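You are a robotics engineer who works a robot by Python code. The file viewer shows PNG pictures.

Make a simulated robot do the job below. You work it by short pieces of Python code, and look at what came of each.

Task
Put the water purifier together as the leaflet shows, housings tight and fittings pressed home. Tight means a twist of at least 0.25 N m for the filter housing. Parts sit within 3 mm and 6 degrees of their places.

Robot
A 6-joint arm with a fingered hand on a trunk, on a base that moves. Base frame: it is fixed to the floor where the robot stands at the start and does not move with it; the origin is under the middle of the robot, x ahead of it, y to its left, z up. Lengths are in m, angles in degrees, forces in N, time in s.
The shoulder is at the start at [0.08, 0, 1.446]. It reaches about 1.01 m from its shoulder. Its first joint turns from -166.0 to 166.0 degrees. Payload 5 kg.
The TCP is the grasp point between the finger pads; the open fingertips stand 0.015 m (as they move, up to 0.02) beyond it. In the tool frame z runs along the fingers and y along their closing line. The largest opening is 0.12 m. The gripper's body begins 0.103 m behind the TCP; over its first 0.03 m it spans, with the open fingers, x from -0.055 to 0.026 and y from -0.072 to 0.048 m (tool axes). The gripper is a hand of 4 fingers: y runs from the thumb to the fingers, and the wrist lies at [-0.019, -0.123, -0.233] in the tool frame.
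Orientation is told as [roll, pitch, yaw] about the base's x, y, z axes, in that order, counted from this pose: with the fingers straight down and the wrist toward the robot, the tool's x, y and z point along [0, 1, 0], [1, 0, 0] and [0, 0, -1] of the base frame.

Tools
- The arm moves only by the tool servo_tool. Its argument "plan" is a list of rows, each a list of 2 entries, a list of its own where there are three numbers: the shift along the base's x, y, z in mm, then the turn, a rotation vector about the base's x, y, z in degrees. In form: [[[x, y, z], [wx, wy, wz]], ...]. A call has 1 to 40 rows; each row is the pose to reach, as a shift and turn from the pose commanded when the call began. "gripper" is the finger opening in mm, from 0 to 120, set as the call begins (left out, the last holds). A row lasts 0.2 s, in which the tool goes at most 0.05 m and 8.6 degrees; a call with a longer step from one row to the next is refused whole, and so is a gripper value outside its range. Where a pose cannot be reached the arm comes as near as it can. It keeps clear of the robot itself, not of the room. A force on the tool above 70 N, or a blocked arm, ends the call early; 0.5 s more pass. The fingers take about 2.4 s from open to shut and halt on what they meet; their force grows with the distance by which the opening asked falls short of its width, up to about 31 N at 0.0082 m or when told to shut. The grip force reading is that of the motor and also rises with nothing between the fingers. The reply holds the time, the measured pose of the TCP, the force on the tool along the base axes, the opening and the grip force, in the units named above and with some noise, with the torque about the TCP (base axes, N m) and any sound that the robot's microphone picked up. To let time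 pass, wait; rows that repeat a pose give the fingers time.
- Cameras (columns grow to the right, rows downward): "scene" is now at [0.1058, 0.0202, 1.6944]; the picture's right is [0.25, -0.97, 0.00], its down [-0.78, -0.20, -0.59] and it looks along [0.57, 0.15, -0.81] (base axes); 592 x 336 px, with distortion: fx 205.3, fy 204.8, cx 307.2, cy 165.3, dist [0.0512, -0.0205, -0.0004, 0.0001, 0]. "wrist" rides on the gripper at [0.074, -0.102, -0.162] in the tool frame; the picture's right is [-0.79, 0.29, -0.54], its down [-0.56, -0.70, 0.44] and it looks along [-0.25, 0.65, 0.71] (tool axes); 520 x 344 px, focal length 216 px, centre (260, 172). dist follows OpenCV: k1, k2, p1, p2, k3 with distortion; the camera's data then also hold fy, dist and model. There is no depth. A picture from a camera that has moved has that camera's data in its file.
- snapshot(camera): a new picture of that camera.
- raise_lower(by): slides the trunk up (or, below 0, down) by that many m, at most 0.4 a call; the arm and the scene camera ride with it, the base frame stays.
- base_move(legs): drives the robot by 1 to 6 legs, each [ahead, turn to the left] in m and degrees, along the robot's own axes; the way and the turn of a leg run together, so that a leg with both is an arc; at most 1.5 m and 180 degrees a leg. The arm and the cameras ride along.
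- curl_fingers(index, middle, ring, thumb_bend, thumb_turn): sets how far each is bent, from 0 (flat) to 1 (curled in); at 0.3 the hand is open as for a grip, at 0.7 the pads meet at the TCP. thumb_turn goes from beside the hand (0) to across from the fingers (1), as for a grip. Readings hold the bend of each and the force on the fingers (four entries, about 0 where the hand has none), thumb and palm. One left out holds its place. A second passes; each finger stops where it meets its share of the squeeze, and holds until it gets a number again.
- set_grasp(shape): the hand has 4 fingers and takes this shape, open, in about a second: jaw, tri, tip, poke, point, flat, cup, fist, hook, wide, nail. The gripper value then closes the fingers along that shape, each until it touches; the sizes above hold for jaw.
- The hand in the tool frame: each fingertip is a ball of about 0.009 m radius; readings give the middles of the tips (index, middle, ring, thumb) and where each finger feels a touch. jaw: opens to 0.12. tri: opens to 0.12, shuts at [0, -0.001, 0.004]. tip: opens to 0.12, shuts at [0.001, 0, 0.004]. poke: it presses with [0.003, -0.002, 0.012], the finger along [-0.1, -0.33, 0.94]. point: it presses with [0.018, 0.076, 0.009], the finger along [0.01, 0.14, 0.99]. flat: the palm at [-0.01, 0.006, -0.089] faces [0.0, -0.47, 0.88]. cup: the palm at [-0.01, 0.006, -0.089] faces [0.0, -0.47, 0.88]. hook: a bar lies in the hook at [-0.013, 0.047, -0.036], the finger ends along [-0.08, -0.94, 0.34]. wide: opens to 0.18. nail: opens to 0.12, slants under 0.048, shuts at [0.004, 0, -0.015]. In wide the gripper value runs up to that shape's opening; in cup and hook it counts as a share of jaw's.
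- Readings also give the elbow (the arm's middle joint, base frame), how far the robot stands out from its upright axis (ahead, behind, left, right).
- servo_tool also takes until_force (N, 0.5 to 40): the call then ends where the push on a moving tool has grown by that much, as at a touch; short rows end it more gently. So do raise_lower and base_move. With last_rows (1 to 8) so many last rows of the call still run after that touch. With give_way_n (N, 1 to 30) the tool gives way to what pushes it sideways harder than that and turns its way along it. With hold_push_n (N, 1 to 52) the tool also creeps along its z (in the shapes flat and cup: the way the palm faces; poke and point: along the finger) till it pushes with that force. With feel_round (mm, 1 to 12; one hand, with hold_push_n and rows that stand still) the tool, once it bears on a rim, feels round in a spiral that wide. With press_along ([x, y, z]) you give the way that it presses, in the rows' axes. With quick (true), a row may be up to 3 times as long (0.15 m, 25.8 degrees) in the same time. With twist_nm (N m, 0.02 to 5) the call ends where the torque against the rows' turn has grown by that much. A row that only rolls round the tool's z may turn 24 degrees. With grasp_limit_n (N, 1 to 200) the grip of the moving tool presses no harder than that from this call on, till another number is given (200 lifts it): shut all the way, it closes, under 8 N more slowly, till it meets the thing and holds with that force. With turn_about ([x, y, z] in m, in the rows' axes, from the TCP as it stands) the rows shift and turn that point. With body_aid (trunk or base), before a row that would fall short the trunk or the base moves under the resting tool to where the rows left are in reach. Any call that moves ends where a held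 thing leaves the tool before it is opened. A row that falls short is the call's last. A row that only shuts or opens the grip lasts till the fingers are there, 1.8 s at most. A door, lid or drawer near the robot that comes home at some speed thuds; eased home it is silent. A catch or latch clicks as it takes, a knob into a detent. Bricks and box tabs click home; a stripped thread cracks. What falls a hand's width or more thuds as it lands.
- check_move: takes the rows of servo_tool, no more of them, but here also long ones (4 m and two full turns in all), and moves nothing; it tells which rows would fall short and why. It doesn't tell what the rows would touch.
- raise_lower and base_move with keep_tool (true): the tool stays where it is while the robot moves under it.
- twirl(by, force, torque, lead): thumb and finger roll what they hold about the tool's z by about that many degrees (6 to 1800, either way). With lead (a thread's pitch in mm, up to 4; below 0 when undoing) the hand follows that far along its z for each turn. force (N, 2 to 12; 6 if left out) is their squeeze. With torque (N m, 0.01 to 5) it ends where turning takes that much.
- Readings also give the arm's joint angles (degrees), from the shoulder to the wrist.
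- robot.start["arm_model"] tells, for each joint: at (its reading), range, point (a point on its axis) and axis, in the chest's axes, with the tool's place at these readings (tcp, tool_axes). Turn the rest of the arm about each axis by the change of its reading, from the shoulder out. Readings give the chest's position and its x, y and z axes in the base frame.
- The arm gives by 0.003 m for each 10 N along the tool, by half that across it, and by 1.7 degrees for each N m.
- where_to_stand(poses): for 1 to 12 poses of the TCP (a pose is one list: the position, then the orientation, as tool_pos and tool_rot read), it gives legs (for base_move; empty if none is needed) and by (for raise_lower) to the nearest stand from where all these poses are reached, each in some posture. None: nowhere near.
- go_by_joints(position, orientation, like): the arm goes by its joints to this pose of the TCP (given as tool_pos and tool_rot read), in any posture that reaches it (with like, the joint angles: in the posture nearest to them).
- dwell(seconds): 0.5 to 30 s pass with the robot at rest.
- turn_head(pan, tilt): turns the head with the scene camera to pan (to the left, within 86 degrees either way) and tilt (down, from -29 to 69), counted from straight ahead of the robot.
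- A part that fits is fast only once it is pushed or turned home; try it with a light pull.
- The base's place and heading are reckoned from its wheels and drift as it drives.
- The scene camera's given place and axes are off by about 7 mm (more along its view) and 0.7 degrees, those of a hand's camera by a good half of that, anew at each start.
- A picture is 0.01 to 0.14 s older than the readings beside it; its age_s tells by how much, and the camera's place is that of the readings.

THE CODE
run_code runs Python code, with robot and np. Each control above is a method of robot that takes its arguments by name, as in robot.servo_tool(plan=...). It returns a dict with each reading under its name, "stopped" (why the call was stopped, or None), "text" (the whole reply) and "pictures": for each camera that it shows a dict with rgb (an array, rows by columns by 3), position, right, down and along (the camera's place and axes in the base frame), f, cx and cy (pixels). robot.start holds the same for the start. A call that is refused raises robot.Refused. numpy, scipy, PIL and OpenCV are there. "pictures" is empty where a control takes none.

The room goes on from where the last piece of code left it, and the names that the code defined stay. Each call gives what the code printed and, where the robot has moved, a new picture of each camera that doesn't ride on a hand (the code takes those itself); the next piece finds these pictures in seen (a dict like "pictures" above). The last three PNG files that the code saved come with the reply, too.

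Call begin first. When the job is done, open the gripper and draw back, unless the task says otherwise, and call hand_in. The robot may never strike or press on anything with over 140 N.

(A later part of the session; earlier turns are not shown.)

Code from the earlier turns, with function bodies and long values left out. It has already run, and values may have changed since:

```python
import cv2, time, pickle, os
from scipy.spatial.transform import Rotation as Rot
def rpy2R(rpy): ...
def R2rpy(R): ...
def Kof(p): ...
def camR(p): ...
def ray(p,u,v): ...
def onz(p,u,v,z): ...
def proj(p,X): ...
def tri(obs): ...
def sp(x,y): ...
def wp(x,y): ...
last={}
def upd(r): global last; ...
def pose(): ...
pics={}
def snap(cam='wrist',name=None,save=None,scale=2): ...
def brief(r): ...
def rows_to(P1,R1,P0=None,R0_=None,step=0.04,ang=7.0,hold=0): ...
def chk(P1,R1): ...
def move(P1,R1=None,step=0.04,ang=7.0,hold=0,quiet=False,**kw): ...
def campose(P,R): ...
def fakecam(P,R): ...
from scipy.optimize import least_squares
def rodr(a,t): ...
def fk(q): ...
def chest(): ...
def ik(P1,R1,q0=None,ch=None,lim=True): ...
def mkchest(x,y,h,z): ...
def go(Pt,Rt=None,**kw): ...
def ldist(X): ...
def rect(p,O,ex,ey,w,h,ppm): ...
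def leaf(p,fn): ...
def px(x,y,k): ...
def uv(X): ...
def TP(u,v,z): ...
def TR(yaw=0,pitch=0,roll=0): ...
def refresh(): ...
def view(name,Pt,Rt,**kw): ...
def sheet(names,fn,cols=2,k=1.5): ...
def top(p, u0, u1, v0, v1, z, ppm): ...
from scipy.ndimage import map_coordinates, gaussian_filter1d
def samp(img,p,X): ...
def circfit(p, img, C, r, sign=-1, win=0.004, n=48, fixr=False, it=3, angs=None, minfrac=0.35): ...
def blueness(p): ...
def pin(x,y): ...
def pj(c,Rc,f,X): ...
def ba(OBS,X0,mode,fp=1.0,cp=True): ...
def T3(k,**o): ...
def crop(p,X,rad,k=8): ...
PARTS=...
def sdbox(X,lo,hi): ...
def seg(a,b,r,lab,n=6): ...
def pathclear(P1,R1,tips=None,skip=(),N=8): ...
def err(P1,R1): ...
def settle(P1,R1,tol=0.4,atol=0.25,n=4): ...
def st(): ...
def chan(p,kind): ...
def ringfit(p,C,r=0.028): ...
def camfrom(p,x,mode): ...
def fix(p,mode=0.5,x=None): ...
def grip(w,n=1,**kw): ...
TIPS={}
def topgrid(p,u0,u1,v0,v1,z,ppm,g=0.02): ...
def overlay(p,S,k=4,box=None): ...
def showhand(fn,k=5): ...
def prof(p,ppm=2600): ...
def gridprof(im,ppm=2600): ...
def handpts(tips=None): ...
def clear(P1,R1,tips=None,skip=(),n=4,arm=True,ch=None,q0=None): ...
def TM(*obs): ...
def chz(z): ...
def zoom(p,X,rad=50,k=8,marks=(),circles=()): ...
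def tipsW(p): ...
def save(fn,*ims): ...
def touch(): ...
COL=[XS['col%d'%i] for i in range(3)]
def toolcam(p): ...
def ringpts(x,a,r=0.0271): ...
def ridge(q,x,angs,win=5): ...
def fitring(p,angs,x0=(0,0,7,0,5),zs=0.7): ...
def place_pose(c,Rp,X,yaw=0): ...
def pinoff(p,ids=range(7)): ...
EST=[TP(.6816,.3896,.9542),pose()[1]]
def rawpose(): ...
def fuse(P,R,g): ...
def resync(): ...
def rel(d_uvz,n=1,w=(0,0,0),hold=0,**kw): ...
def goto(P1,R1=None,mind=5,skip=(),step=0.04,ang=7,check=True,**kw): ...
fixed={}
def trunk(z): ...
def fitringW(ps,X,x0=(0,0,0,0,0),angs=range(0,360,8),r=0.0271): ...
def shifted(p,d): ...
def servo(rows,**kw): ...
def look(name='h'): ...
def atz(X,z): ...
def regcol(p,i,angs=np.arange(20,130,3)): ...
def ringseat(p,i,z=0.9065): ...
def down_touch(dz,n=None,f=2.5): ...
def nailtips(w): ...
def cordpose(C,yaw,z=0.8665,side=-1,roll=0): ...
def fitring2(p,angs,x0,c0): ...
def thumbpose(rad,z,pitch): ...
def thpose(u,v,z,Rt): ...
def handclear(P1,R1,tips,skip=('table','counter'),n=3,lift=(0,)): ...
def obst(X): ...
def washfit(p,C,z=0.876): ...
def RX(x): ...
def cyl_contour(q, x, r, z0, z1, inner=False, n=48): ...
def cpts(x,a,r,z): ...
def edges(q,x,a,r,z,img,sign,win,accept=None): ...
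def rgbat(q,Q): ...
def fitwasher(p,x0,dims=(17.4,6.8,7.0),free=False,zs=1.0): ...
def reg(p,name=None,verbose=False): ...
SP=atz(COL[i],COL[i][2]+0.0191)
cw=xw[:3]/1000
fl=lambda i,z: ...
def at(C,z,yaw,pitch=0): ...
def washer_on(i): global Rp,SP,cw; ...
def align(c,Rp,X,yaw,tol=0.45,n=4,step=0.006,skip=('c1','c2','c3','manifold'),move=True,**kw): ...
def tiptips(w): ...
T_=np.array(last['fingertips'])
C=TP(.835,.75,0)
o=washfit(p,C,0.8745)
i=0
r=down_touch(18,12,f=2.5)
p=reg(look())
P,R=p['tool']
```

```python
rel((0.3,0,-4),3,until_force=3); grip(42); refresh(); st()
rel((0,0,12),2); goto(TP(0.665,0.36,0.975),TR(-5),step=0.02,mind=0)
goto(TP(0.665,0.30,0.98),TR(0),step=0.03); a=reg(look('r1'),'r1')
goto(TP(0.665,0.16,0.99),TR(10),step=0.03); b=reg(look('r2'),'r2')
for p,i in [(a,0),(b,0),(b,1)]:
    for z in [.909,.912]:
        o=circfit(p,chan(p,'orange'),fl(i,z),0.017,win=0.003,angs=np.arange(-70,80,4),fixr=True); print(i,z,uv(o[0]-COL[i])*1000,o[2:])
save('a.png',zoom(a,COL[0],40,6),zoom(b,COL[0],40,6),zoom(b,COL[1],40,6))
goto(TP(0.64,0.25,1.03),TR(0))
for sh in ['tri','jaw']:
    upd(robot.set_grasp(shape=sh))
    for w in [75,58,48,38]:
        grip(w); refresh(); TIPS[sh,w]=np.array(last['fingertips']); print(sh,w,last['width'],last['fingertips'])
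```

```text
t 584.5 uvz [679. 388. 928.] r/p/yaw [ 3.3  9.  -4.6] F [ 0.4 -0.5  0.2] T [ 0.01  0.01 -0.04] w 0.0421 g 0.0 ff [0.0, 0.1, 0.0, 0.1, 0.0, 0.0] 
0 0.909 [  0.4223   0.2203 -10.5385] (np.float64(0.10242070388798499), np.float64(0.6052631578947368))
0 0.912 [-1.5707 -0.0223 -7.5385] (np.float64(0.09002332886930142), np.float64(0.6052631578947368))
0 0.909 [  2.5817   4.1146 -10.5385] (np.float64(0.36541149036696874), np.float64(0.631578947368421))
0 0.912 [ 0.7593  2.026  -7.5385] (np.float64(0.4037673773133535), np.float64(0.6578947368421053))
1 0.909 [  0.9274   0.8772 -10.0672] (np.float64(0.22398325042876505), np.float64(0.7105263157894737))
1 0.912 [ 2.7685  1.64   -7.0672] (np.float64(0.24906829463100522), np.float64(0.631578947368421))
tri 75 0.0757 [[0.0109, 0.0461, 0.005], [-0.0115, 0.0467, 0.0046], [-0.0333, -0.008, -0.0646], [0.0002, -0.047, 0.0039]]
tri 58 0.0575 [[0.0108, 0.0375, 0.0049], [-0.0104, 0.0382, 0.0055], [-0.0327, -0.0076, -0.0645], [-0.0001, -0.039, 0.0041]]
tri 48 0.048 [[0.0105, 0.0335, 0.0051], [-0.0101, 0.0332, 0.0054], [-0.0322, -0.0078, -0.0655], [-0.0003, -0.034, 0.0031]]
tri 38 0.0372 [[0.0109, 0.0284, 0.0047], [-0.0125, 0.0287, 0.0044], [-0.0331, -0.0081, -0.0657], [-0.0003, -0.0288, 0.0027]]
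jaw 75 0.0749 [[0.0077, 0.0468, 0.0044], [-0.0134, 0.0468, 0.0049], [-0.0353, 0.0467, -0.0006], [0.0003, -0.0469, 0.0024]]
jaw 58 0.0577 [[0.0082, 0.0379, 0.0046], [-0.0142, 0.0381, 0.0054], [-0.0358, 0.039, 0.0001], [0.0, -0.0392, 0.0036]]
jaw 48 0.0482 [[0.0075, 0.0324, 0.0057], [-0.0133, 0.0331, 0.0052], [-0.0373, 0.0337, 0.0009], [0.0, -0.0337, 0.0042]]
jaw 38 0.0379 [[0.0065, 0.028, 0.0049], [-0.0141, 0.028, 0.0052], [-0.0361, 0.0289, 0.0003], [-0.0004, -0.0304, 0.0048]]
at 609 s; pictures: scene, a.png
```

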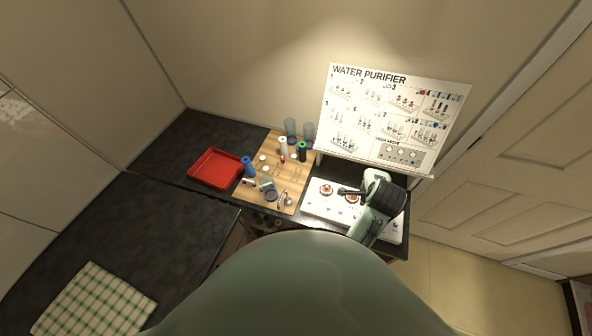

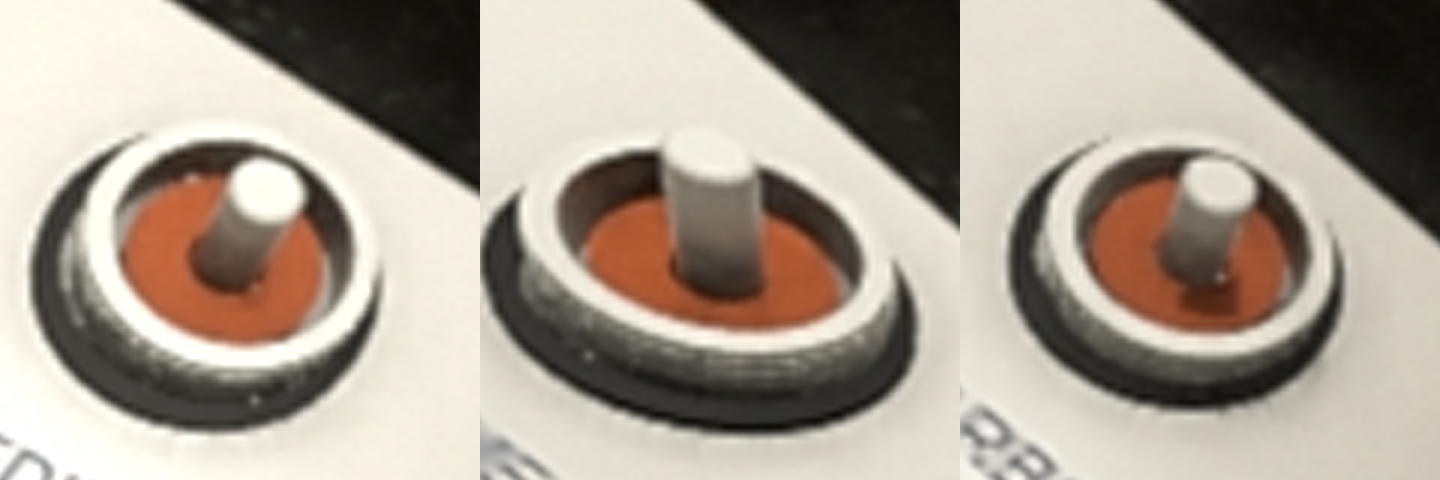

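```python
def tritips(w):
    t=TIPS['tri',58].copy(); t[0,1]=t[1,1]=w/2000+.009; t[3,1]=-w/2000-.0095; return t
upd(robot.set_grasp(shape='tri')); grip(54); refresh()
for nm in ['white','green','blue']:
    u,v=PARTS[nm][:2]
    for yaw in [-45,-30,-15,0,15,30,45,60]:
        for roll in [0]:
            Rt=TR(yaw,0,roll); c=handclear(TP(u,v,.975),Rt,tritips(54),skip=['table',nm],n=2,lift=(0,.03,.06,.1))
            if c[0][0]>-10: print(nm,yaw,roll,c,clear(TP(u,v,.975),Rt,tritips(54),skip=['table',nm],n=1,ch=chz(1.5),q0=[-10,20,0,90,-10,-80,-yaw]))
```

```text
white -45 0 [(18, 'green', 'f2'), (20, 'hA', 'f0')] ([(18, 'green', 'f2')], array([-21.,  37.,   0.,  60., -37., -94.,  82.]))
white -30 0 [(10, 'hA', 'f0'), (20, 'green', 'f2')] ([(10, 'hA', 'f0')], array([-20.,  32.,   0.,  70., -34., -88.,  66.]))
white -15 0 [(5, 'hA', 'f0'), (27, 'green', 'f2')] ([(5, 'hA', 'f0')], array([-18.,  28.,   0.,  77., -29., -81.,  51.]))
white 0 0 [(6, 'hA', 'f0'), (30, 'green', 'f2')] ([(6, 'hA', 'f0')], array([-15.,  25.,   0.,  81., -21., -76.,  34.]))
white 15 0 [(5, 'hA', 'f1'), (33, 'green', 'f2')] ([(5, 'hA', 'f1')], array([-12.,  24.,   0.,  83., -10., -72.,  16.]))
white 30 0 [(5, 'hA', 'f2'), (39, 'green', 'f2')] ([(5, 'hA', 'f2')], array([ -8.,  24.,   0.,  83.,   1., -70.,  -2.]))
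white 45 0 [(-1, 'hA', 'f2'), (38, 'leaflet', 'wrist')] ([(-1, 'hA', 'f2')], array([ -5.,  26.,   0.,  81.,  13., -71., -21.]))
white 60 0 [(1, 'hA', 'f2'), (21, 'leaflet', 'wrist')] ([(1, 'hA', 'f2')], array([ -2.,  29.,   0.,  75.,  23., -75., -38.]))
green -45 0 [(-7, 'leaflet', 'f2'), (3, 'leg', 'f2')] ([(-5, 'leaflet', 'palm')], array([-13.,  28.,   0.,  76., -36., -95.,  72.]))
green -30 0 [(-6, 'leaflet', 'palm'), (5, 'leg', 'f2')] ([(-6, 'leaflet', 'palm')], array([-12.,  24.,   0.,  83., -32., -88.,  57.]))
green -15 0 [(-4, 'leaflet', 'palm'), (6, 'hB', 'f0')] ([(-4, 'leaflet', 'palm')], array([ -9.,  21.,   0.,  88., -25., -81.,  41.]))
green 0 0 [(1, 'leaflet', 'palm'), (7, 'hB', 'f0')] ([(1, 'leaflet', 'palm')], array([ -6.,  19.,   0.,  91., -15., -76.,  24.]))
green 15 0 [(-9, 'leaflet', 'palm'), (5, 'hB', 'f1')] ([(-9, 'leaflet', 'palm')], array([ -2.,  18.,   0.,  92.,  -4., -74.,   7.]))
blue -45 0 [(52, 'u1a', 'thumb'), (57, 'tray', 'thumb')] ([(52, 'u1a', 'thumb')], array([ -38.,   32.,    0.,   70.,  -38., -107.,   93.]))
blue -30 0 [(50, 'u1a', 'thumb'), (54, 'u1m', 'thumb')] ([(50, 'u1a', 'thumb')], array([ -38.,   27.,    0.,   78.,  -38., -101.,   79.]))
blue -15 0 [(49, 'u1a', 'thumb'), (51, 'u1m', 'thumb')] ([(49, 'u1a', 'thumb')], array([-37.,  23.,   0.,  85., -35., -94.,  65.]))
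blue 0 0 [(49, 'u1a', 'thumb'), (49, 'u1m', 'thumb')] ([(49, 'u1a', 'thumb')], array([-35.,  19.,   0.,  91., -29., -87.,  50.]))
blue 15 0 [(49, 'u1m', 'thumb'), (50, 'u1a', 'thumb')] ([(49, 'u1m', 'thumb')], array([-32.,  16.,   0.,  95., -21., -81.,  34.]))
blue 30 0 [(49, 'u1m', 'thumb'), (52, 'u1b', 'thumb')] ([(49, 'u1m', 'thumb')], array([-28.,  15.,   0.,  97., -11., -77.,  17.]))
blue 45 0 [(50, 'u1m', 'thumb'), (51, 'u1b', 'thumb')] ([(50, 'u1m', 'thumb')], array([-24.,  15.,   0.,  97.,   1., -75.,  -1.]))
blue 60 0 [(53, 'u1b', 'thumb'), (53, 'u1m', 'thumb')] ([(53, 'u1b', 'thumb')], array([-21.,  16.,   0.,  95.,  12., -76., -19.]))
at 613 s; pictures: scene
```

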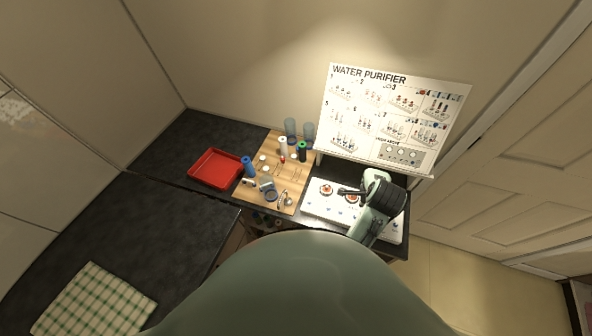

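```python
goto(TP(0.665,0.42,1.07),TR(0)); trunk(1.50)
goto(TP(0.72,0.62,1.08),TR(-10))
goto(TP(0.79,0.62,1.06),TR(-25)); p1=look('c1')
goto(TP(0.815,0.646,1.025),TR(-35)); p=look('c2'); st()
def topfit(p,C,kind,r=0.0193):
    img=chan(p,kind); o=circfit(p,img,C,r,win=0.004); o=circfit(p,img,o[0],r,win=0.002)
    h=circfit(p,img,o[0],0.0066,+1,win=0.003)
    return o,h
for q in [p1,p,fix(pics['p4']),fix(pics['p6']),fix(pics['p2'])]:
    o,h=topfit(q,TP(.815,.646,.990),'white'); print(uv(o[0])*1000,np.round(o[1:],4),uv(h[0])*1000,np.round(h[1:],4))
o,h=topfit(p,TP(.815,.646,.990),'white')
save('a.png',zoom(p,TP(.815,.646,.98),70,6,tipsW(p),[(o[0],o[1]),(h[0],h[1])]))
```

```text
t 622.2 uvz [ 813.7  643.1 1024.1] r/p/yaw [ -0.4   0.1 -34.8] F [-0.  -0.2  0. ] T [-0.03  0.01 -0.03] w 0.0539 g 0.1 ff [0.0, 0.0, 0.0, 0.1, 0.1, 0.0] 
[816.5953 646.5143 990.    ] [0.0194 0.1664 0.5208] [816.1285 646.7529 990.    ] [0.0076 0.1771 1.    ]
[816.365  646.4398 990.    ] [0.0199 0.3173 0.4792] [816.2263 645.7009 990.    ] [0.0077 0.1497 0.9167]
[815.9858 645.9436 990.    ] [0.0195 0.1149 0.8333] [815.6859 646.412  990.    ] [0.0065 0.0965 1.    ]
[816.2913 646.2461 990.    ] [0.0194 0.1168 1.    ] [815.8008 646.4053 990.    ] [0.0064 0.1051 1.    ]
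[815.9843 645.5358 990.    ] [0.0195 0.104  1.    ] [815.0826 645.4443 990.    ] [0.0064 0.1101 1.    ]
at 622 s; pictures: scene, a.png
```

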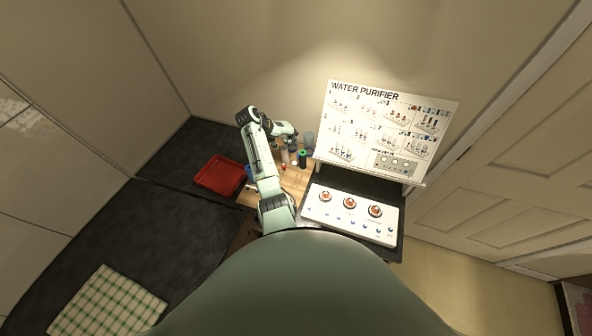

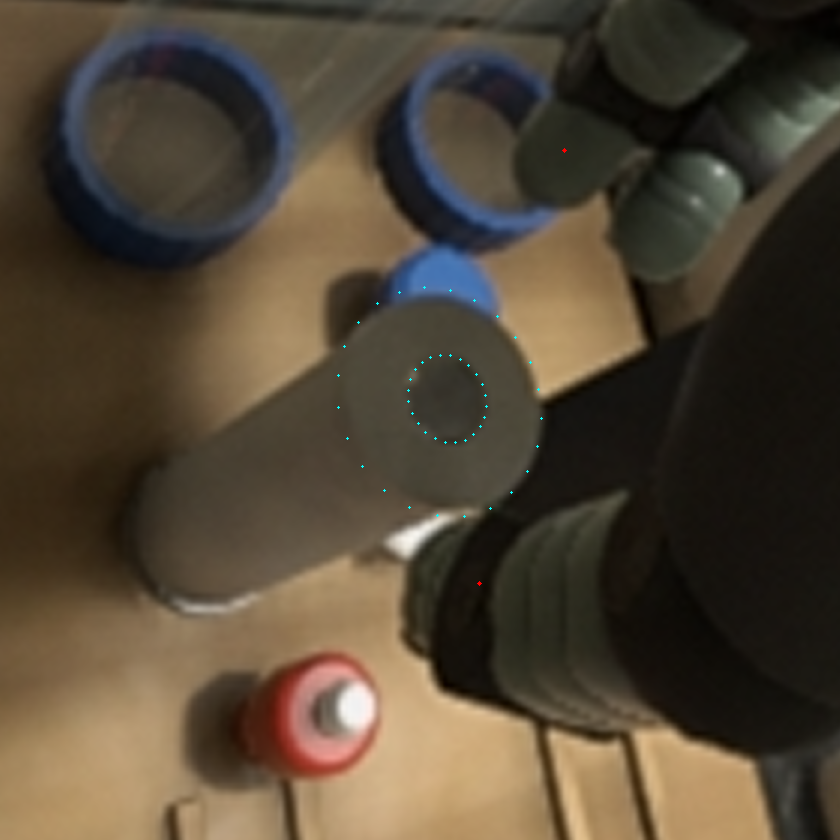

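```python
def pick_tri(X,Rt,z,lim=12,nm=None,off=0.0013):
    Pt=atz(X,z)-Rt@[0,off,0]
    goto(Pt+[0,0,0.035],Rt,step=0.015,skip=[nm]); p=look(); d=Pt-EST[0]; print('resid',uv(d)*1000)
    r=servo(rows_to(Pt,Rt,EST[0],EST[1],step=0.005,hold=1),until_force=3); refresh(); st(); assert not r['stopped']
    p=look('pre')
    r=grip(0,1,grasp_limit_n=lim); refresh(); st(); print(last['fingertips'],touch())
    return p
X=TP(.8161,.6462,0)
p0=pick_tri(X,TR(-35),0.972,nm='white'); p=look('g0')
rel((0,0,15),3,hold=1); refresh(); st(); q=look('g1')
save('a.png',zoom(p,atz(X,.93),80,4,tipsW(p),[(atz(X,.871),.019),(atz(X,.990),.019)]),zoom(q,atz(X,.945),80,4,tipsW(q),[(atz(X,.886),.019),(atz(X,1.005),.019)]))
```

```text
resid [  0.3387  -1.4644 -33.8186]
t 625.9 uvz [816.8 649.  972.3] r/p/yaw [  0.1  -0.2 -34.9] F [ 0.   0.1 -0.5] T [-0.06 -0.01  0.01] w 0.0539 g 0.1 ff [0.0, 0.1, 0.1, 0.0, 0.0, 0.1] 
t 627.9 uvz [816.7 649.  972.2] r/p/yaw [  0.1  -0.2 -34.9] F [-0.3 -0.  -0.1] T [ 0.04 -0.    0.02] w 0.0288 g 8.8 ff [4.0, 4.9, 0.1, 0.0, 8.6, 0.1] 
[[0.0108, 0.0209, 0.006], [-0.0121, 0.0241, 0.0048], [-0.0334, -0.0081, -0.0732], [0.0014, -0.0262, 0.0039]] ['touch: [[0.0072, 0.015, 0.0055], [-0.0097, 0.0172, 0.0052], -, [-0.001, -0.0182, 0.0042]]']
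t 629.5 uvz [816.6 649.7 987.8] r/p/yaw [  0.1  -0.2 -34.9] F [-0.1  0.1 -0.5] T [0.02 0.01 0.01] w 0.0288 g 8.7 ff [4.0, 4.9, 0.0, 0.0, 8.6, 0.0]
at 629 s; pictures: scene, a.png
```

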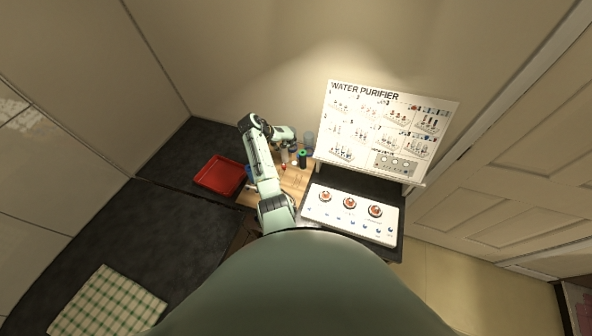

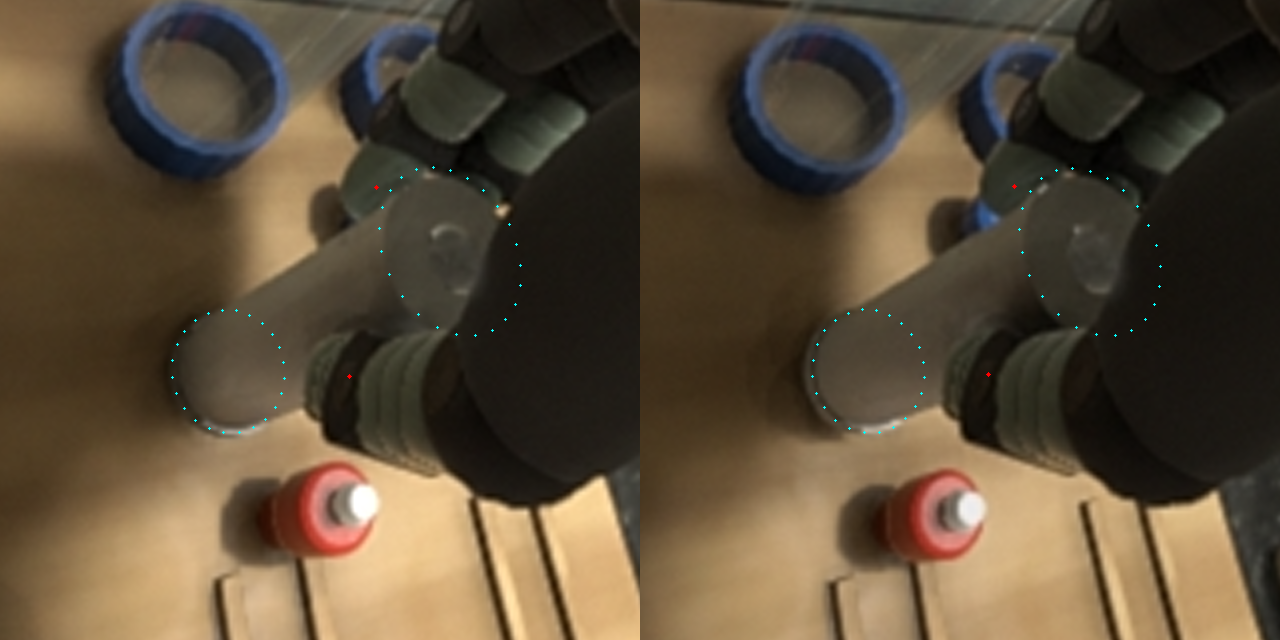

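```python
rel((0,0,40),2); goto(TP(0.79,0.63,1.07),TR(-30),step=0.03,mind=0)
goto(TP(0.70,0.56,1.07),TR(-15),step=0.03); trunk(1.53)
goto(TP(0.665,0.43,1.065),TR(-10),step=0.03)
goto(TP(0.64,0.345,1.035),TR(-10),step=0.03); st(); p=look('cg')
def cedge(q,X,N,win):
    c=proj(q,X); n=proj(q,X+N*0.0005)-c; n/=np.linalg.norm(n,axis=1)[:,None]
    return c,n
def scan(q,c,n,win,pol=0):
    s_=np.arange(-win,win+.01,.1); XY=c[:,None,:]+s_[None,:,None]*n[:,None,:]
    G=np.stack([gaussian_filter1d(map_coordinates(q['rgb'][...,k].astype(float),[XY[...,1],XY[...,0]],order=3,mode='nearest'),4,axis=1,order=1,mode='nearest') for k in range(3)],-1)
    g=np.linalg.norm(G,axis=-1) if pol==0 else pol*G.mean(-1)
    j=g.argmax(1); ok=(j>1)&(j<len(s_)-2)&(g.max(1)>0.35)
    return ok,c+s_[j][:,None]*n
def cylmodel(q,x,r,hs,arc=75,top=None):
    # x: lower end centre (mm) and tilt; the axis runs from there along -z of the tool. Returns outline points as a function of x
    Rr=RX(x); cam=Rr.T@(q['position']-x[:3]/1000); a0=np.arctan2(cam[1],cam[0]); at_=np.arccos(r/np.hypot(cam[0],cam[1]))
    A=list(a0+np.radians(np.linspace(-arc,arc,31))); Z=[0]*31; T=[0]*31
    for h in hs:
        for sg in (-1,1): A.append(a0+sg*at_); Z.append(-h); T.append(1)
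    return np.array(A),np.array(Z,float),np.array(T)
def fitcyl(p,x0,r,hs,rside=None,zs=1.0,pol=0,grip_z=0.005,gxy=None,wins=(4,2,1.5),keep=None,show=45):
    q=toolcam(p); x=np.array(x0,float); x0=x.copy(); rside=rside or r
    for win in wins:
        A,Z,T=cylmodel(q,x,r,hs); rr=np.where(T==1,rside,r)
        c=proj(q,cpts(x,A,rr,Z)); t=np.where(T[:,None]==1,proj(q,cpts(x,A,rr,Z-.001)),proj(q,cpts(x,A+.01,rr,Z)))-c
        n=np.c_[t[:,1],-t[:,0]]; n/=np.linalg.norm(n,axis=1)[:,None]; n*=np.sign(((proj(q,cpts(x,A,rr*1.02,Z))-c)*n).sum(1))[:,None]
        ok,Q=scan(q,c,n,win,pol)
        if keep is not None: ok&=keep(Q)
        def f(x):
            e=((proj(q,cpts(x,A[ok],rr[ok],Z[ok]))-Q[ok])*n[ok]).sum(1)/0.3
            ax=RX(x)[:,2]; g=x[:3]-ax*(x[2]-grip_z*1000)/ax[2]
            return np.r_[e,(x[2]-x0[2])/zs,(g[:2]-(gxy if gxy is not None else (0,0)))/1.5]
        o=least_squares(f,x,loss='cauchy'); x=o.x
    print('cyl',x.round(2),'sd',np.sqrt(np.diag(np.linalg.inv(o.jac.T@o.jac))).round(2),ok.sum(),'med',np.median(np.abs(o.fun[:-3]))*.3,o.fun[-3:].round(1))
    C=x[:3]/1000-RX(x)[:,2]*max(hs)/2; k=400/show; im=crop(q,C,show,k).copy(); q0=proj(q,C)[0]
    for c_ in Q[ok]: cv2.circle(im,tuple(((c_-q0+show)*k).round().astype(int)),2,(255,0,0),-1)
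    for c_ in np.vstack([proj(q,cpts(x,A,rr,Z)),proj(q,cpts(x,np.linspace(0,6.28,30),r,0))]): cv2.circle(im,tuple(((c_-q0+show)*k).round().astype(int)),1,(0,255,255),-1)
    return x,im
xc,im=fitcyl(p,[0,0,101.3,0,0],0.019,np.arange(.008,.06,.004),gxy=(-0.5,-0.5)); save('a.png',im)
```

```text
t 639.8 uvz [ 639.9  346.  1031.4] r/p/yaw [ -0.1   0.1 -10.2] F [ 0.3 -0.  -0.7] T [-0.01 -0.01 -0.02] w 0.0264 g 12.5 ff [4.2, 8.2, 0.0, 0.0, 11.7, 0.1] 
cyl [ -3.92   2.06 101.87   1.09   3.83] sd [0.48 0.59 1.42 1.31 1.25] 55 med 0.41023192142353865 [ 0.6 -6.6  2.9]
at 640 s; pictures: scene, a.png
```

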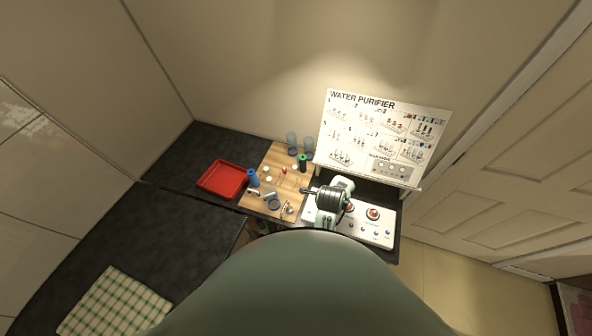

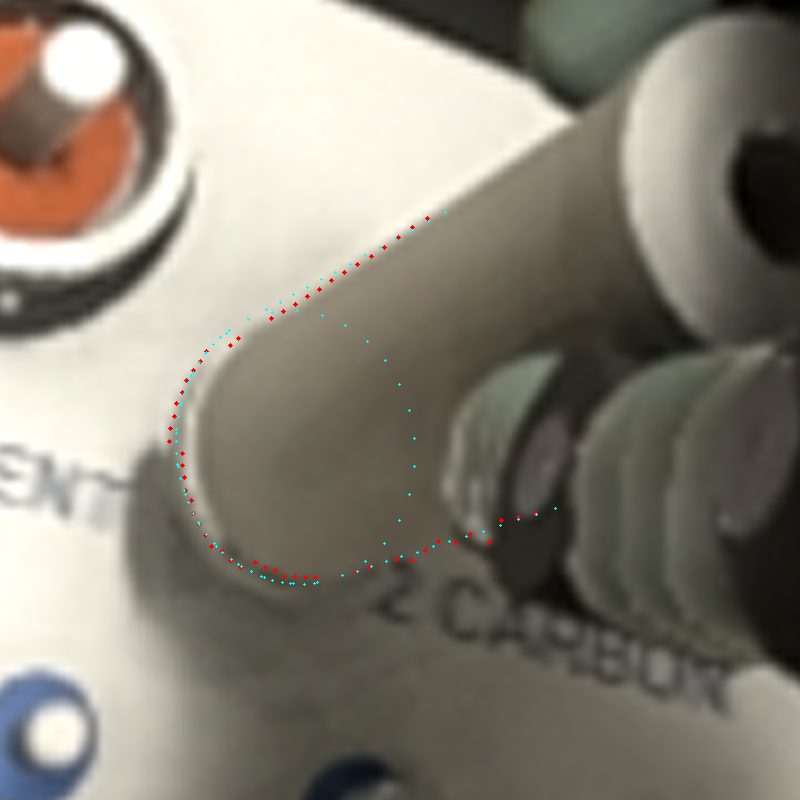

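```python
goto(TP(0.665,0.345,1.10),TR(-10),step=0.03)
goto(TP(0.68,0.345,1.15),TR(-10,-6),step=0.03); st(); print(last['fingertips'],touch()); p=look('cg2'); q=toolcam(p)
im=crop(q,np.array([0,0,.04]),62,9); save('a.png',im)
```

```text
t 642.9 uvz [ 680.8  345.6 1150.9] r/p/yaw [ -0.1  -6.1 -10.2] F [ 0.4  0.1 -0.5] T [-0.01 -0.02  0.01] w 0.0268 g 11.6 ff [5.5, 8.1, 0.0, 0.0, 11.9, 0.0] 
[[0.0112, 0.0207, 0.0037], [-0.0121, 0.023, 0.0047], [-0.0332, -0.0051, -0.0777], [0.0003, -0.0247, 0.0036]] ['touch: [[0.0071, 0.0162, 0.0048], [-0.0116, 0.0172, 0.0052], -, [-0.0013, -0.0188, 0.0038]]']
at 643 s; pictures: scene, a.png
```

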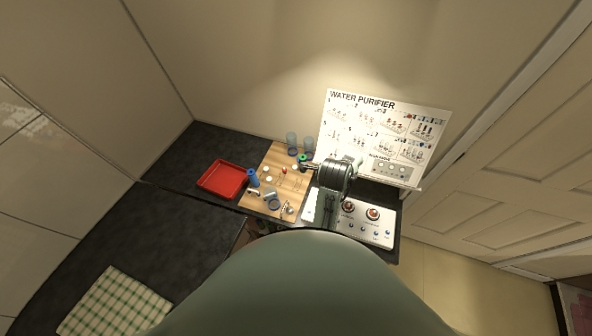

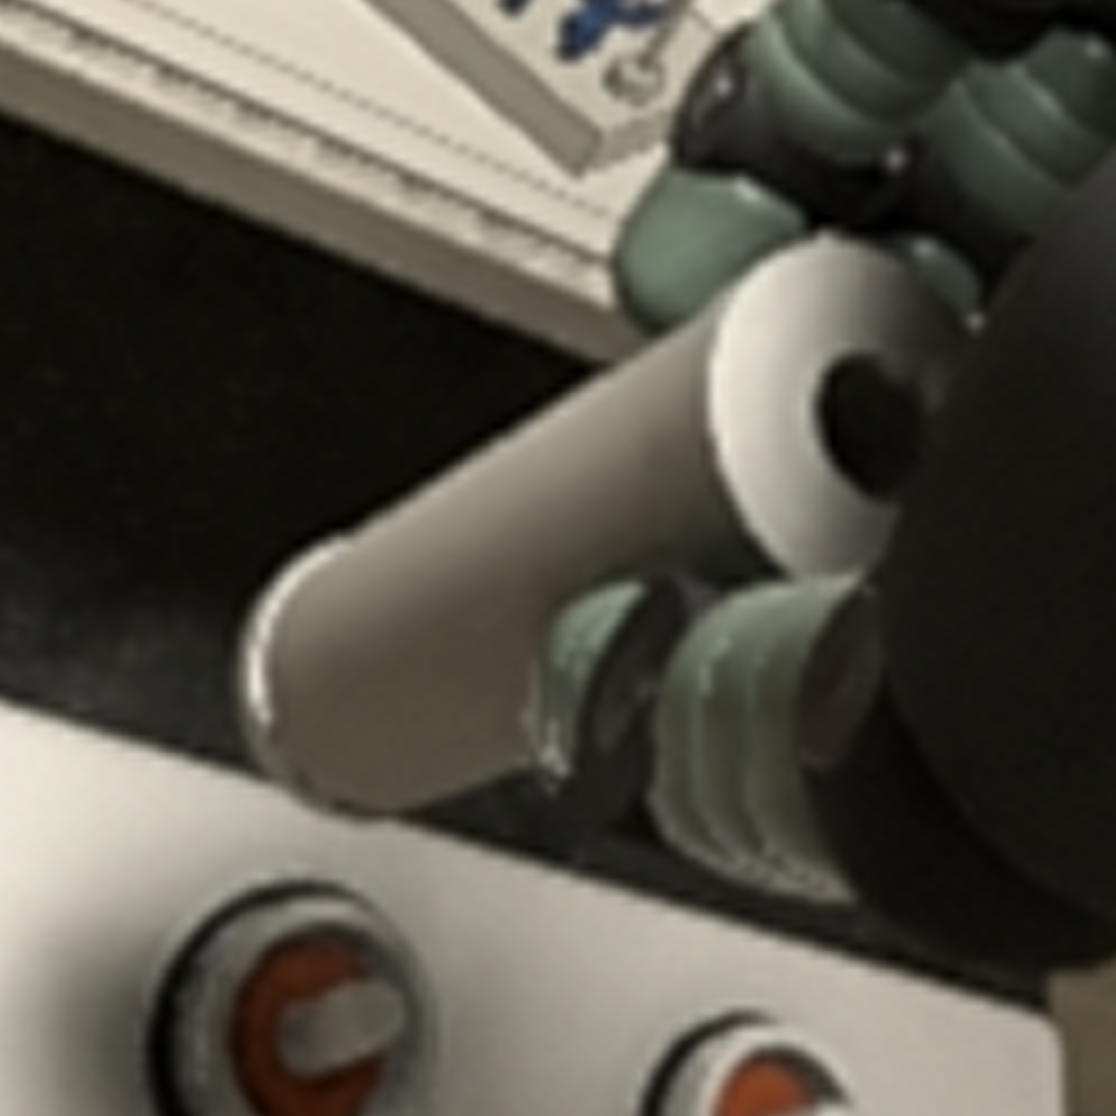

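```python
def circT(q,img,C,r,sign,a0,a1,win=0.004):
    an=np.arange(a0,a1,3)+22.6
    o=circfit(q,img,C,r,sign,win=win,angs=an,fixr=True,it=2)
    return circfit(q,img,o[0],r,sign,win=0.002,angs=an,fixr=True,it=2)
def axisfit(B,T):
    ax=(B-T)/np.linalg.norm(B-T); w=np.cross([0,0,1.],ax); return Rot.from_rotvec(w).as_matrix(),np.degrees(w)
def drawc(q,C,rad,k,circs):
    im=crop(q,C,rad,k).copy(); q0=proj(q,C)[0]; a=np.linspace(0,6.28,36)
    for c,r_ in circs:
        for c_ in proj(q,c+r_*np.c_[np.cos(a),np.sin(a),0*a]): cv2.circle(im,tuple(((c_-q0+rad)*k).round().astype(int)),1,(0,255,255),-1)
    return im
img=chan(q,'lum')
t=circT(q,img,np.array([-.001,0,-.0177]),0.019,-1,-80,60); h=circT(q,img,t[0],0.0076,1,-100,100); print(t,h)
b=circT(q,img,np.array([-.003,.002,.1013]),0.019,-1,-55,25); print(b)
Rp,w=axisfit(b[0],(t[0]+h[0])/2); print(w)
save('a.png',drawc(q,np.array([0,0,.04]),62,8,[(t[0],.019),(h[0],.0076),(b[0],.019)]))
```

```text
(array([-0.0037, -0.0006, -0.0177]), 0.019, np.float64(0.15043817037354093), np.float64(0.9787234042553191)) (array([-0.0043, -0.0003, -0.0177]), 0.0076, np.float64(0.09721388863671421), np.float64(0.8507462686567164))
(array([-0.0036,  0.0027,  0.1013]), 0.019, np.float64(0.13483814663877228), np.float64(0.9629629629629629))
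[-1.4762  0.1878  0.    ]
at 643 s; pictures: a.png
```

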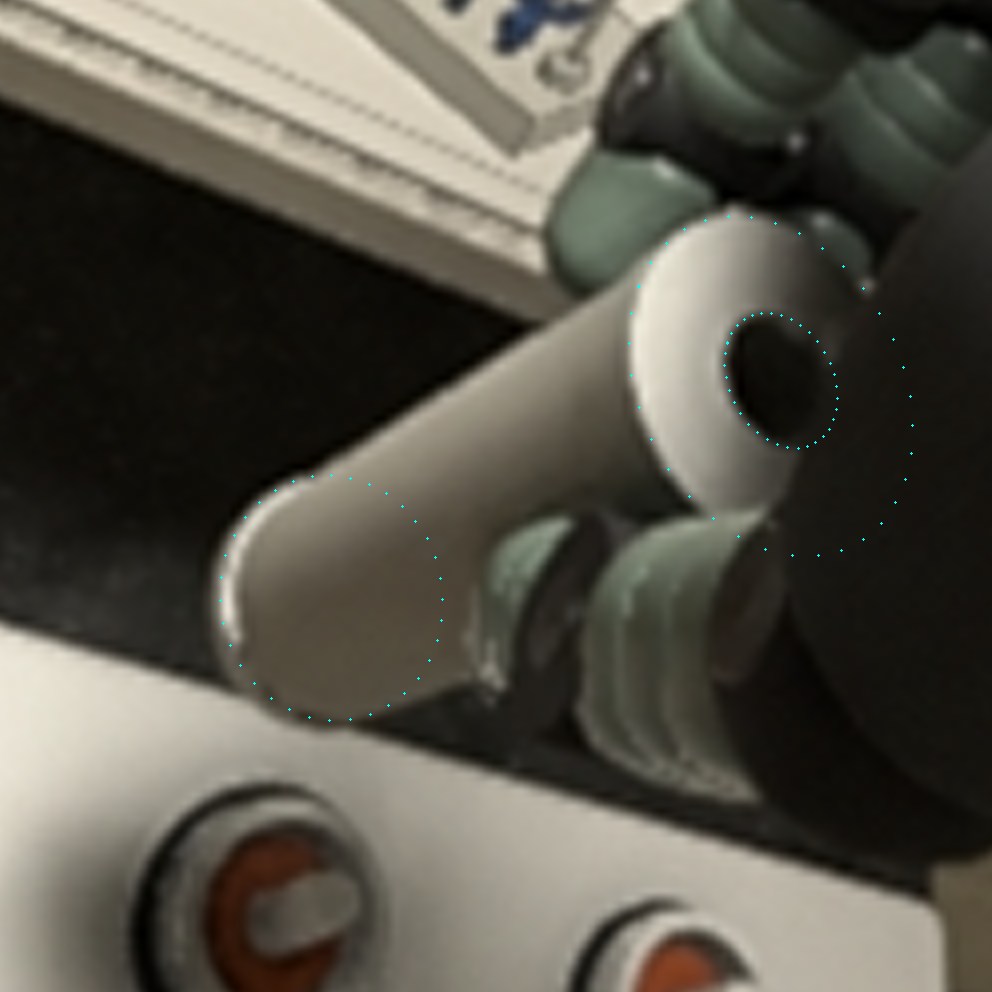

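```python
b=circT(q,img,np.array([-.002,.001,.0963]),0.019,-1,-55,25); Rp,w=axisfit(b[0],(t[0]+h[0])/2); cb=b[0]+0.005*Rp[:,2]; print(cb,w)
i=0; SP=atz(COL[i],COL[i][2]+0.0191)
goto(TP(0.675,0.385,1.09),TR(-10),step=0.03)
align(cb,Rp,atz(COL[i],0.96),-10,n=1,step=0.02)
p=align(cb,Rp,atz(COL[i],SP[2]+0.006),-10); st(); P,R=p['tool']
a=zoom(p,SP,40,8,[],[(SP,0.006),(COL[i],0.0201),(P+R@cb,.019)])
r=down_touch(40,20,f=3); p=reg(look()); P,R=p['tool']; print(uv(P+R@cb-atz(SP,0))*1000)
save('a.png',a,zoom(p,SP,40,8,[],[(COL[i],0.0201),(P+R@cb,.019)]))
```

```text
[-0.0024  0.0007  0.1013] [-0.5362  0.7668  0.    ]
 off [ 2.1  -0.7  -2.25]
 off [ 0.83 -0.09  1.04]
 off [-0.16 -0.18  2.11]
t 648.7 uvz [ 680.2  393.6 1048.7] r/p/yaw [-0.8  0.3 -9.9] F [-0.5 -0.  -0.9] T [0.01 0.01 0.  ] w 0.0265 g 8.3 ff [4.2, 5.7, 0.0, 0.0, 7.9, 0.0] 
t 653.6 uvz [ 680.2  393.1 1015. ] r/p/yaw [-0.9  0.8 -9.9] F [-0.3  0.1 -0.1] T [-0.02  0.02  0.01] w 0.0287 g 8.1 ff [3.8, 5.6, 0.0, 0.0, 8.0, 0.1] 
['touch: [[0.006, 0.0155, 0.004], [-0.0101, 0.017, 0.0044], -, [-0.0008, -0.0171, 0.0029]]']
[ -0.2057  -0.1404 913.6345]
at 654 s; pictures: scene, a.png
```

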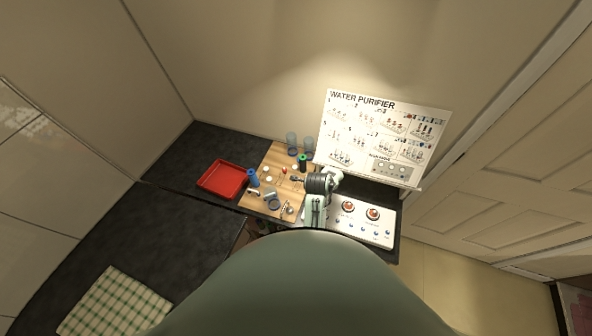

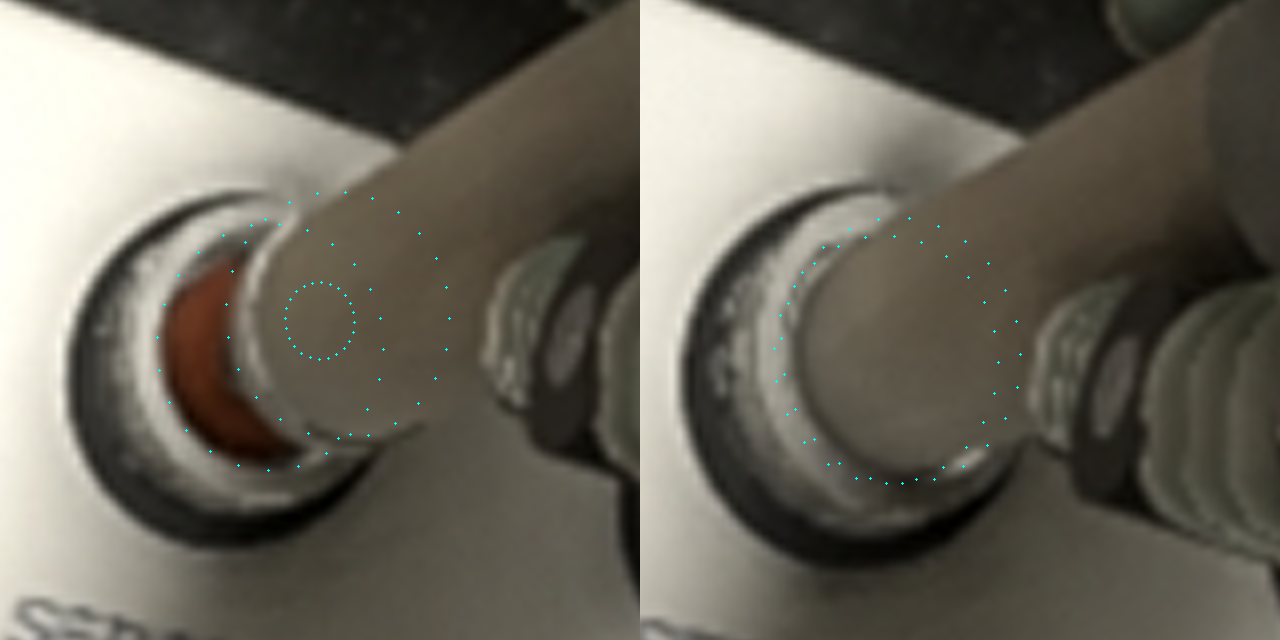

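```python
def push(dz,f,n=None,**kw):
    r=rel((0,0,-dz),n or max(2,int(dz)),until_force=f,**kw); t=r['text']; refresh(); st()
    print([l for l in t.split('\n') if any(k in l.lower() for k in ('sound','heard','click','stopped','microphone'))]); return r
print(r['text'][-400:])
push(8,7); p=reg(look()); P,R=p['tool']; print(uv(P+R@cb-atz(SP,0))*1000,touch())
```

```text
up): [-0.812, 0.028]
robot x, y, heading: [0.2655, 0.2071, -3.1]
stands out: [0.579, 0.296, 0.338, 0.338]
chest position: [0.267, 0.2052, 1.5336]
chest axes: [[0.9986, -0.0531, 0.0], [0.0531, 0.9986, 0.0], [0.0, 0.0, 1.0]]
head pan, tilt: [0.0, 54.9]
stopped in row 19: the force on the tool changed by as much as was asked; the commanded pose now lies on the row's line, as far along as the tool got
t 656.0 uvz [ 680.4  393.7 1013.2] r/p/yaw [ -0.9   0.4 -10. ] F [0.1 0.3 2.1] T [-0.03 -0.05  0.01] w 0.0274 g 11.9 ff [4.3, 7.0, 0.0, 0.1, 9.2, 0.0] 
["stopped in row 7: the force on the tool changed by as much as was asked; the commanded pose now lies on the row's line, as far along as the tool got"]
[ -0.0543  -0.218  912.7809] ['touch: [[0.0066, 0.0142, 0.0053], [-0.0098, 0.0169, 0.0048], -, [-0.0009, -0.0189, 0.0048]]']
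at 656 s; pictures: scene
```

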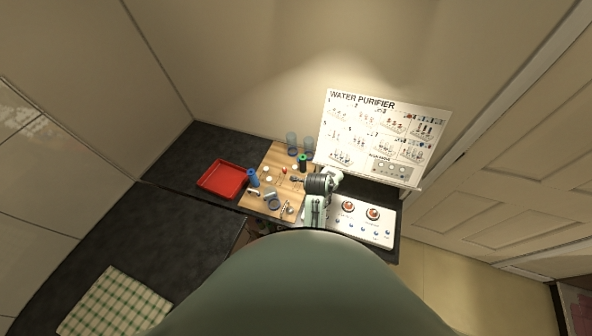

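```python
grip(54); refresh(); rel((0,0,50),3,hold=1); refresh()
PARTS.pop('white'); PARTS['k1']=(.6795,.3905,.0195,1.035)
goto(TP(0.675,0.43,1.09),TR(-5)); a=look('e1')
goto(TP(0.74,0.57,1.09),TR(0)); b=look('e2')
goto(TP(0.80,0.60,1.08),TR(0,0,-8)); c=look('e3')
sheet(['e1','e2','e3','p4'],'a.png')
```

```text
at 665 s; pictures: scene, a.png
```

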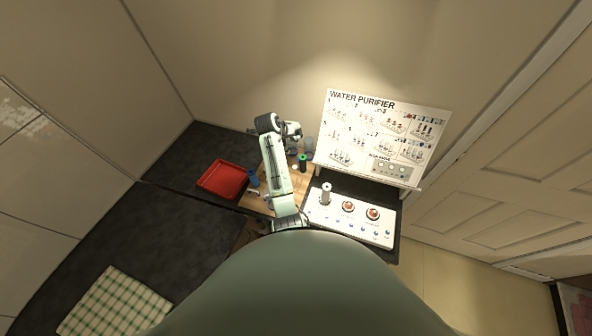

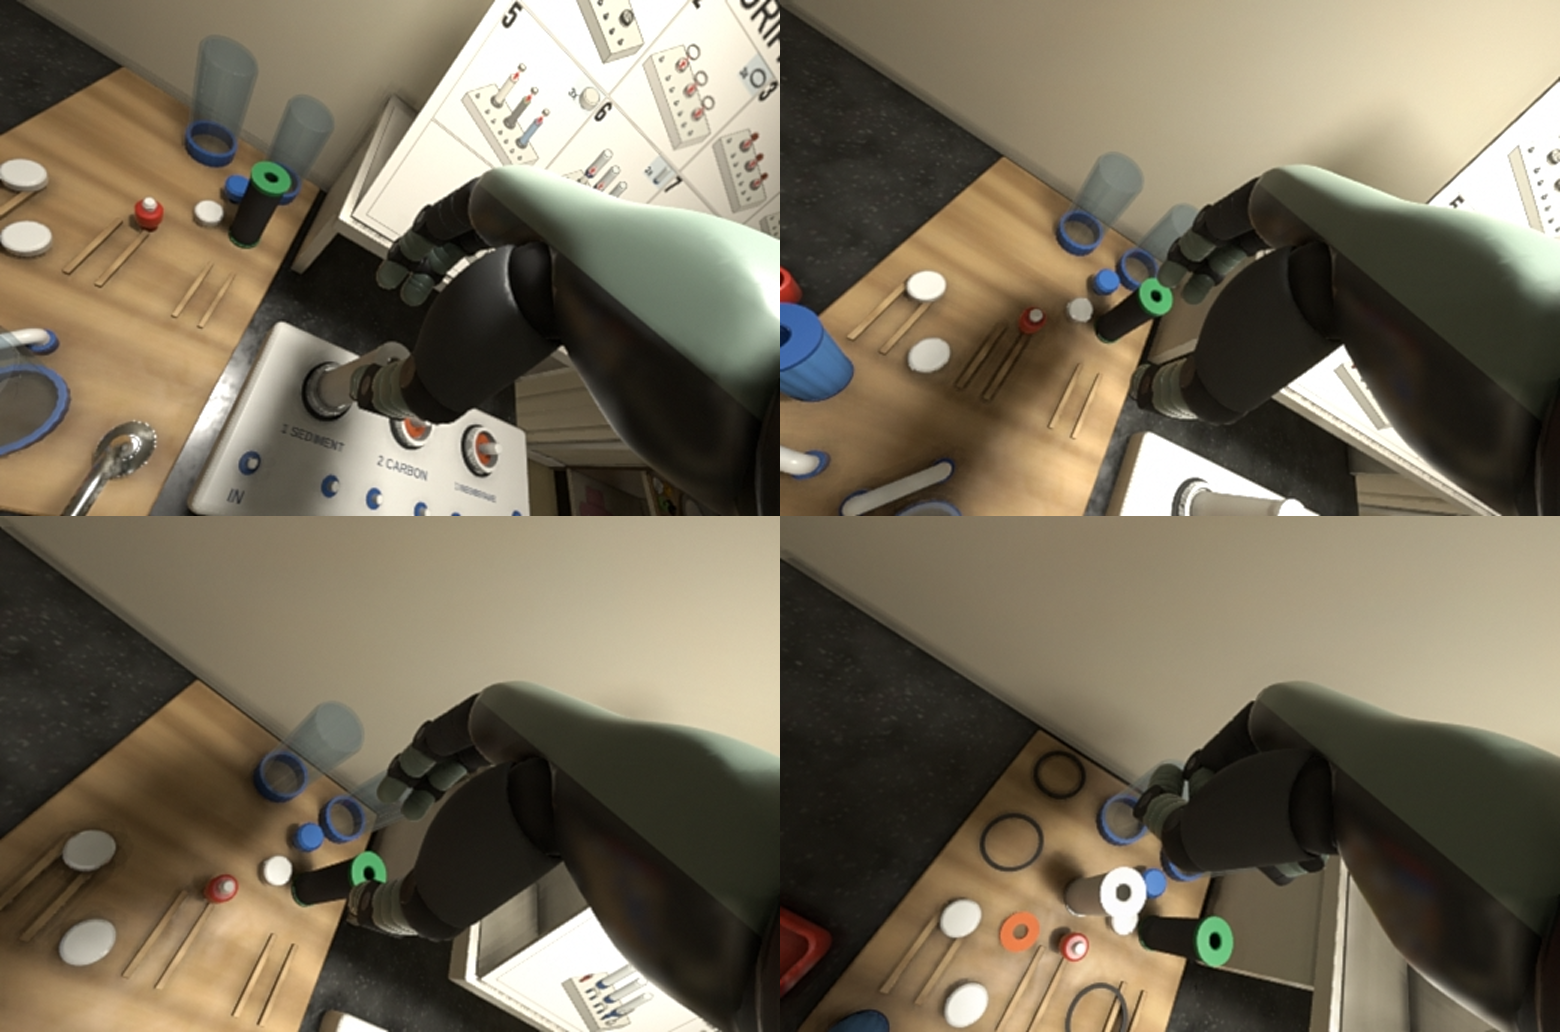

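```python
print('shelf FL top',TM(('e1',1.5,341,216),('e3',1.5,466,466),('p5',1.5,533,466),('p3',1.5,541,388),('p1',1.5,379,208)))
print('shelf FL bottom',TM(('e3',1.5,450,461),('p5',1.5,519,461),('p3',1.5,526,381)))
print('leaf BL',TM(('e1',1.5,352,214),('e3',1.5,476,464),('p5',1.5,546,461),('p1',1.5,390,206)))
print('shelf back L',TM(('e1',1.5,391,95),('p1',1.5,428,108)))
print('leg foot',TM(('e1',1.5,292,269),('p1',1.5,324,261),('t1',2.5,592,497),('t2',2.5,658,508)))
for n in ['e1','e2','e3']:
    o,h=topfit(fixed[n],TP(.8182,.5513,.990),'green'); print(uv(o[0])*1000,np.round(o[1:],4),uv(h[0])*1000,np.round(h[1:],4))
```

```text
shelf FL top (array([ 759.8,  483.4, 1053.9]), np.float64(2.5))
shelf FL bottom (array([ 761.2,  488.3, 1042.6]), np.float64(1.2))
leaf BL (array([ 764.6,  476.9, 1059.1]), np.float64(1.8))
shelf back L (array([ 922. ,  493.4, 1082.8]), np.float64(1.4))
leg foot (array([821.2, 478. , 851.5]), np.float64(0.8))
[818.6453 551.8529 990.    ] [0.0196 0.3734 1.    ] [817.9621 552.2742 990.    ] [0.0055 0.1013 1.    ]
[818.401  551.9875 990.    ] [0.0193 0.3224 1.    ] [818.6571 552.6949 990.    ] [0.005  0.1679 1.    ]
[818.4321 552.5131 990.    ] [0.0193 0.2259 0.7083] [817.9974 552.9942 990.    ] [0.0049 0.0984 0.8333]
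at 665 s; pictures: none, as the robot has not moved
```

```python
_ob=obst
def obst(X):
    D=_ob(X); nrm=np.array([-.265,0,.157]);nrm/=np.linalg.norm(nrm)
    D['leaflet']=np.minimum(sdbox(X,(.759,.03,1.04),(1,.491,1.064)),np.maximum(sdbox(X,(.759,.03,1.04),(1,.481,1.33)),(X-np.array([.763,0,1.061]))@nrm))
    D['leg']=sdbox(X,(.79,.45,0),(1,.482,1.05))
    return D
PARTS['hA']=(.913,.650,.0295,1.01); PARTS['hB']=(.917,.556,.0295,1.01)
res=[]
for yaw in range(-50,31,10):
    for roll in [0,-5,-10,-14]:
        Rt=TR(yaw,0,roll); c=handclear(TP(.8184,.552,.975),Rt,tritips(50),skip=['table','green'],n=2,lift=(0,.03,.06)); res.append((c[0][0],yaw,roll,c))
for r_ in sorted(res,reverse=True)[:10]: print(r_)
```

```text
(15, 20, -14, [(15, 'hB', 'f1'), (28, 'leaflet', 'f2')])
(14, 30, -14, [(14, 'hB', 'f2'), (22, 'leaflet', 'wrist')])
(13, 20, -10, [(13, 'hB', 'f1'), (22, 'leaflet', 'palm')])
(12, 30, -10, [(12, 'hB', 'f2'), (15, 'leaflet', 'wrist')])
(12, 10, -14, [(12, 'hB', 'f1'), (26, 'leaflet', 'f2')])
(12, 0, -10, [(12, 'hB', 'f1'), (20, 'leaflet', 'f2')])
(11, 10, -10, [(11, 'hB', 'f1'), (24, 'leaflet', 'f2')])
(11, 0, -5, [(11, 'hB', 'f0'), (14, 'leaflet', 'f2')])
(11, 0, -14, [(11, 'hB', 'f1'), (23, 'leaflet', 'f2')])
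(10, 20, -5, [(10, 'leaflet', 'palm'), (11, 'hB', 'f1')])
at 665 s; pictures: none, as the robot has not moved
```

```python
def pick_tri(X,Rt,z,lim=12,nm=None,off=0.0013):
    Pt=atz(X,z-0.0045)-Rt@[0,off,0.0045]
    goto(Pt+[0,0,0.045],Rt,step=0.015,skip=[nm]); p=look(); d=Pt-EST[0]; print('resid',uv(d)*1000)
    r=servo(rows_to(Pt,Rt,EST[0],EST[1],step=0.005,hold=1),until_force=3); refresh(); st(); assert not r['stopped']
    p=look('pre')
    r=grip(0,1,grasp_limit_n=lim); refresh(); st(); print(last['fingertips'],touch())
    return p
grip(51); refresh()
X=TP(.8184,.552,0); Rg=TR(0,0,-7)
goto(TP(.815,.57,1.04),Rg,step=0.02)
p0=pick_tri(X,Rg,0.972,nm='green'); p=look('g0'); P,R=p['tool']
B0=R.T@(atz(X,.871)-P); T0=R.T@(atz(X,.990)-P); print(B0,T0)
rel((0,0,15),3,hold=1); refresh(); st(); q=toolcam(look('g1'))
save('a.png',drawc(toolcam(p),(B0+T0)/2,65,5,[(B0,.019),(T0,.019)]),drawc(q,(B0+T0)/2,65,5,[(B0,.019),(T0,.019)]))
```

```text
resid [  0.0985   0.7957 -45.6387]
t 671.8 uvz [816.6 554.3 973.3] r/p/yaw [-6.8  0.1  0. ] F [-0.1 -0.4  0.1] T [0.01 0.02 0.02] w 0.0507 g 0.0 ff [0.1, 0.2, 0.0, 0.1, 0.0, 0.0] 
t 673.6 uvz [816.6 553.5 974.3] r/p/yaw [-6.8  0.2 -0. ] F [ 0.  -0.4  0. ] T [-0.03 -0.02  0.01] w 0.0307 g 8.5 ff [3.4, 4.7, 0.0, 0.0, 7.7, 0.0] 
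[[0.011, 0.0223, 0.0042], [-0.0104, 0.0241, 0.0049], [-0.0327, -0.0085, -0.0731], [0.0005, -0.026, 0.0028]] ['touch: [[0.0079, 0.0158, 0.0036], [-0.0091, 0.0167, 0.004], -, [-0.001, -0.017, 0.0044]]']
[0.0108 0.0015 0.102 ] [-0.0034  0.0012 -0.0161]
t 675.4 uvz [817.1 555.5 988.9] r/p/yaw [-6.8  0.2 -0. ] F [ 0.3  0.2 -0.8] T [-0.   -0.02  0.01] w 0.029 g 11.9 ff [4.7, 6.3, 0.0, 0.0, 10.6, 0.1]
at 675 s; pictures: scene, a.png
```

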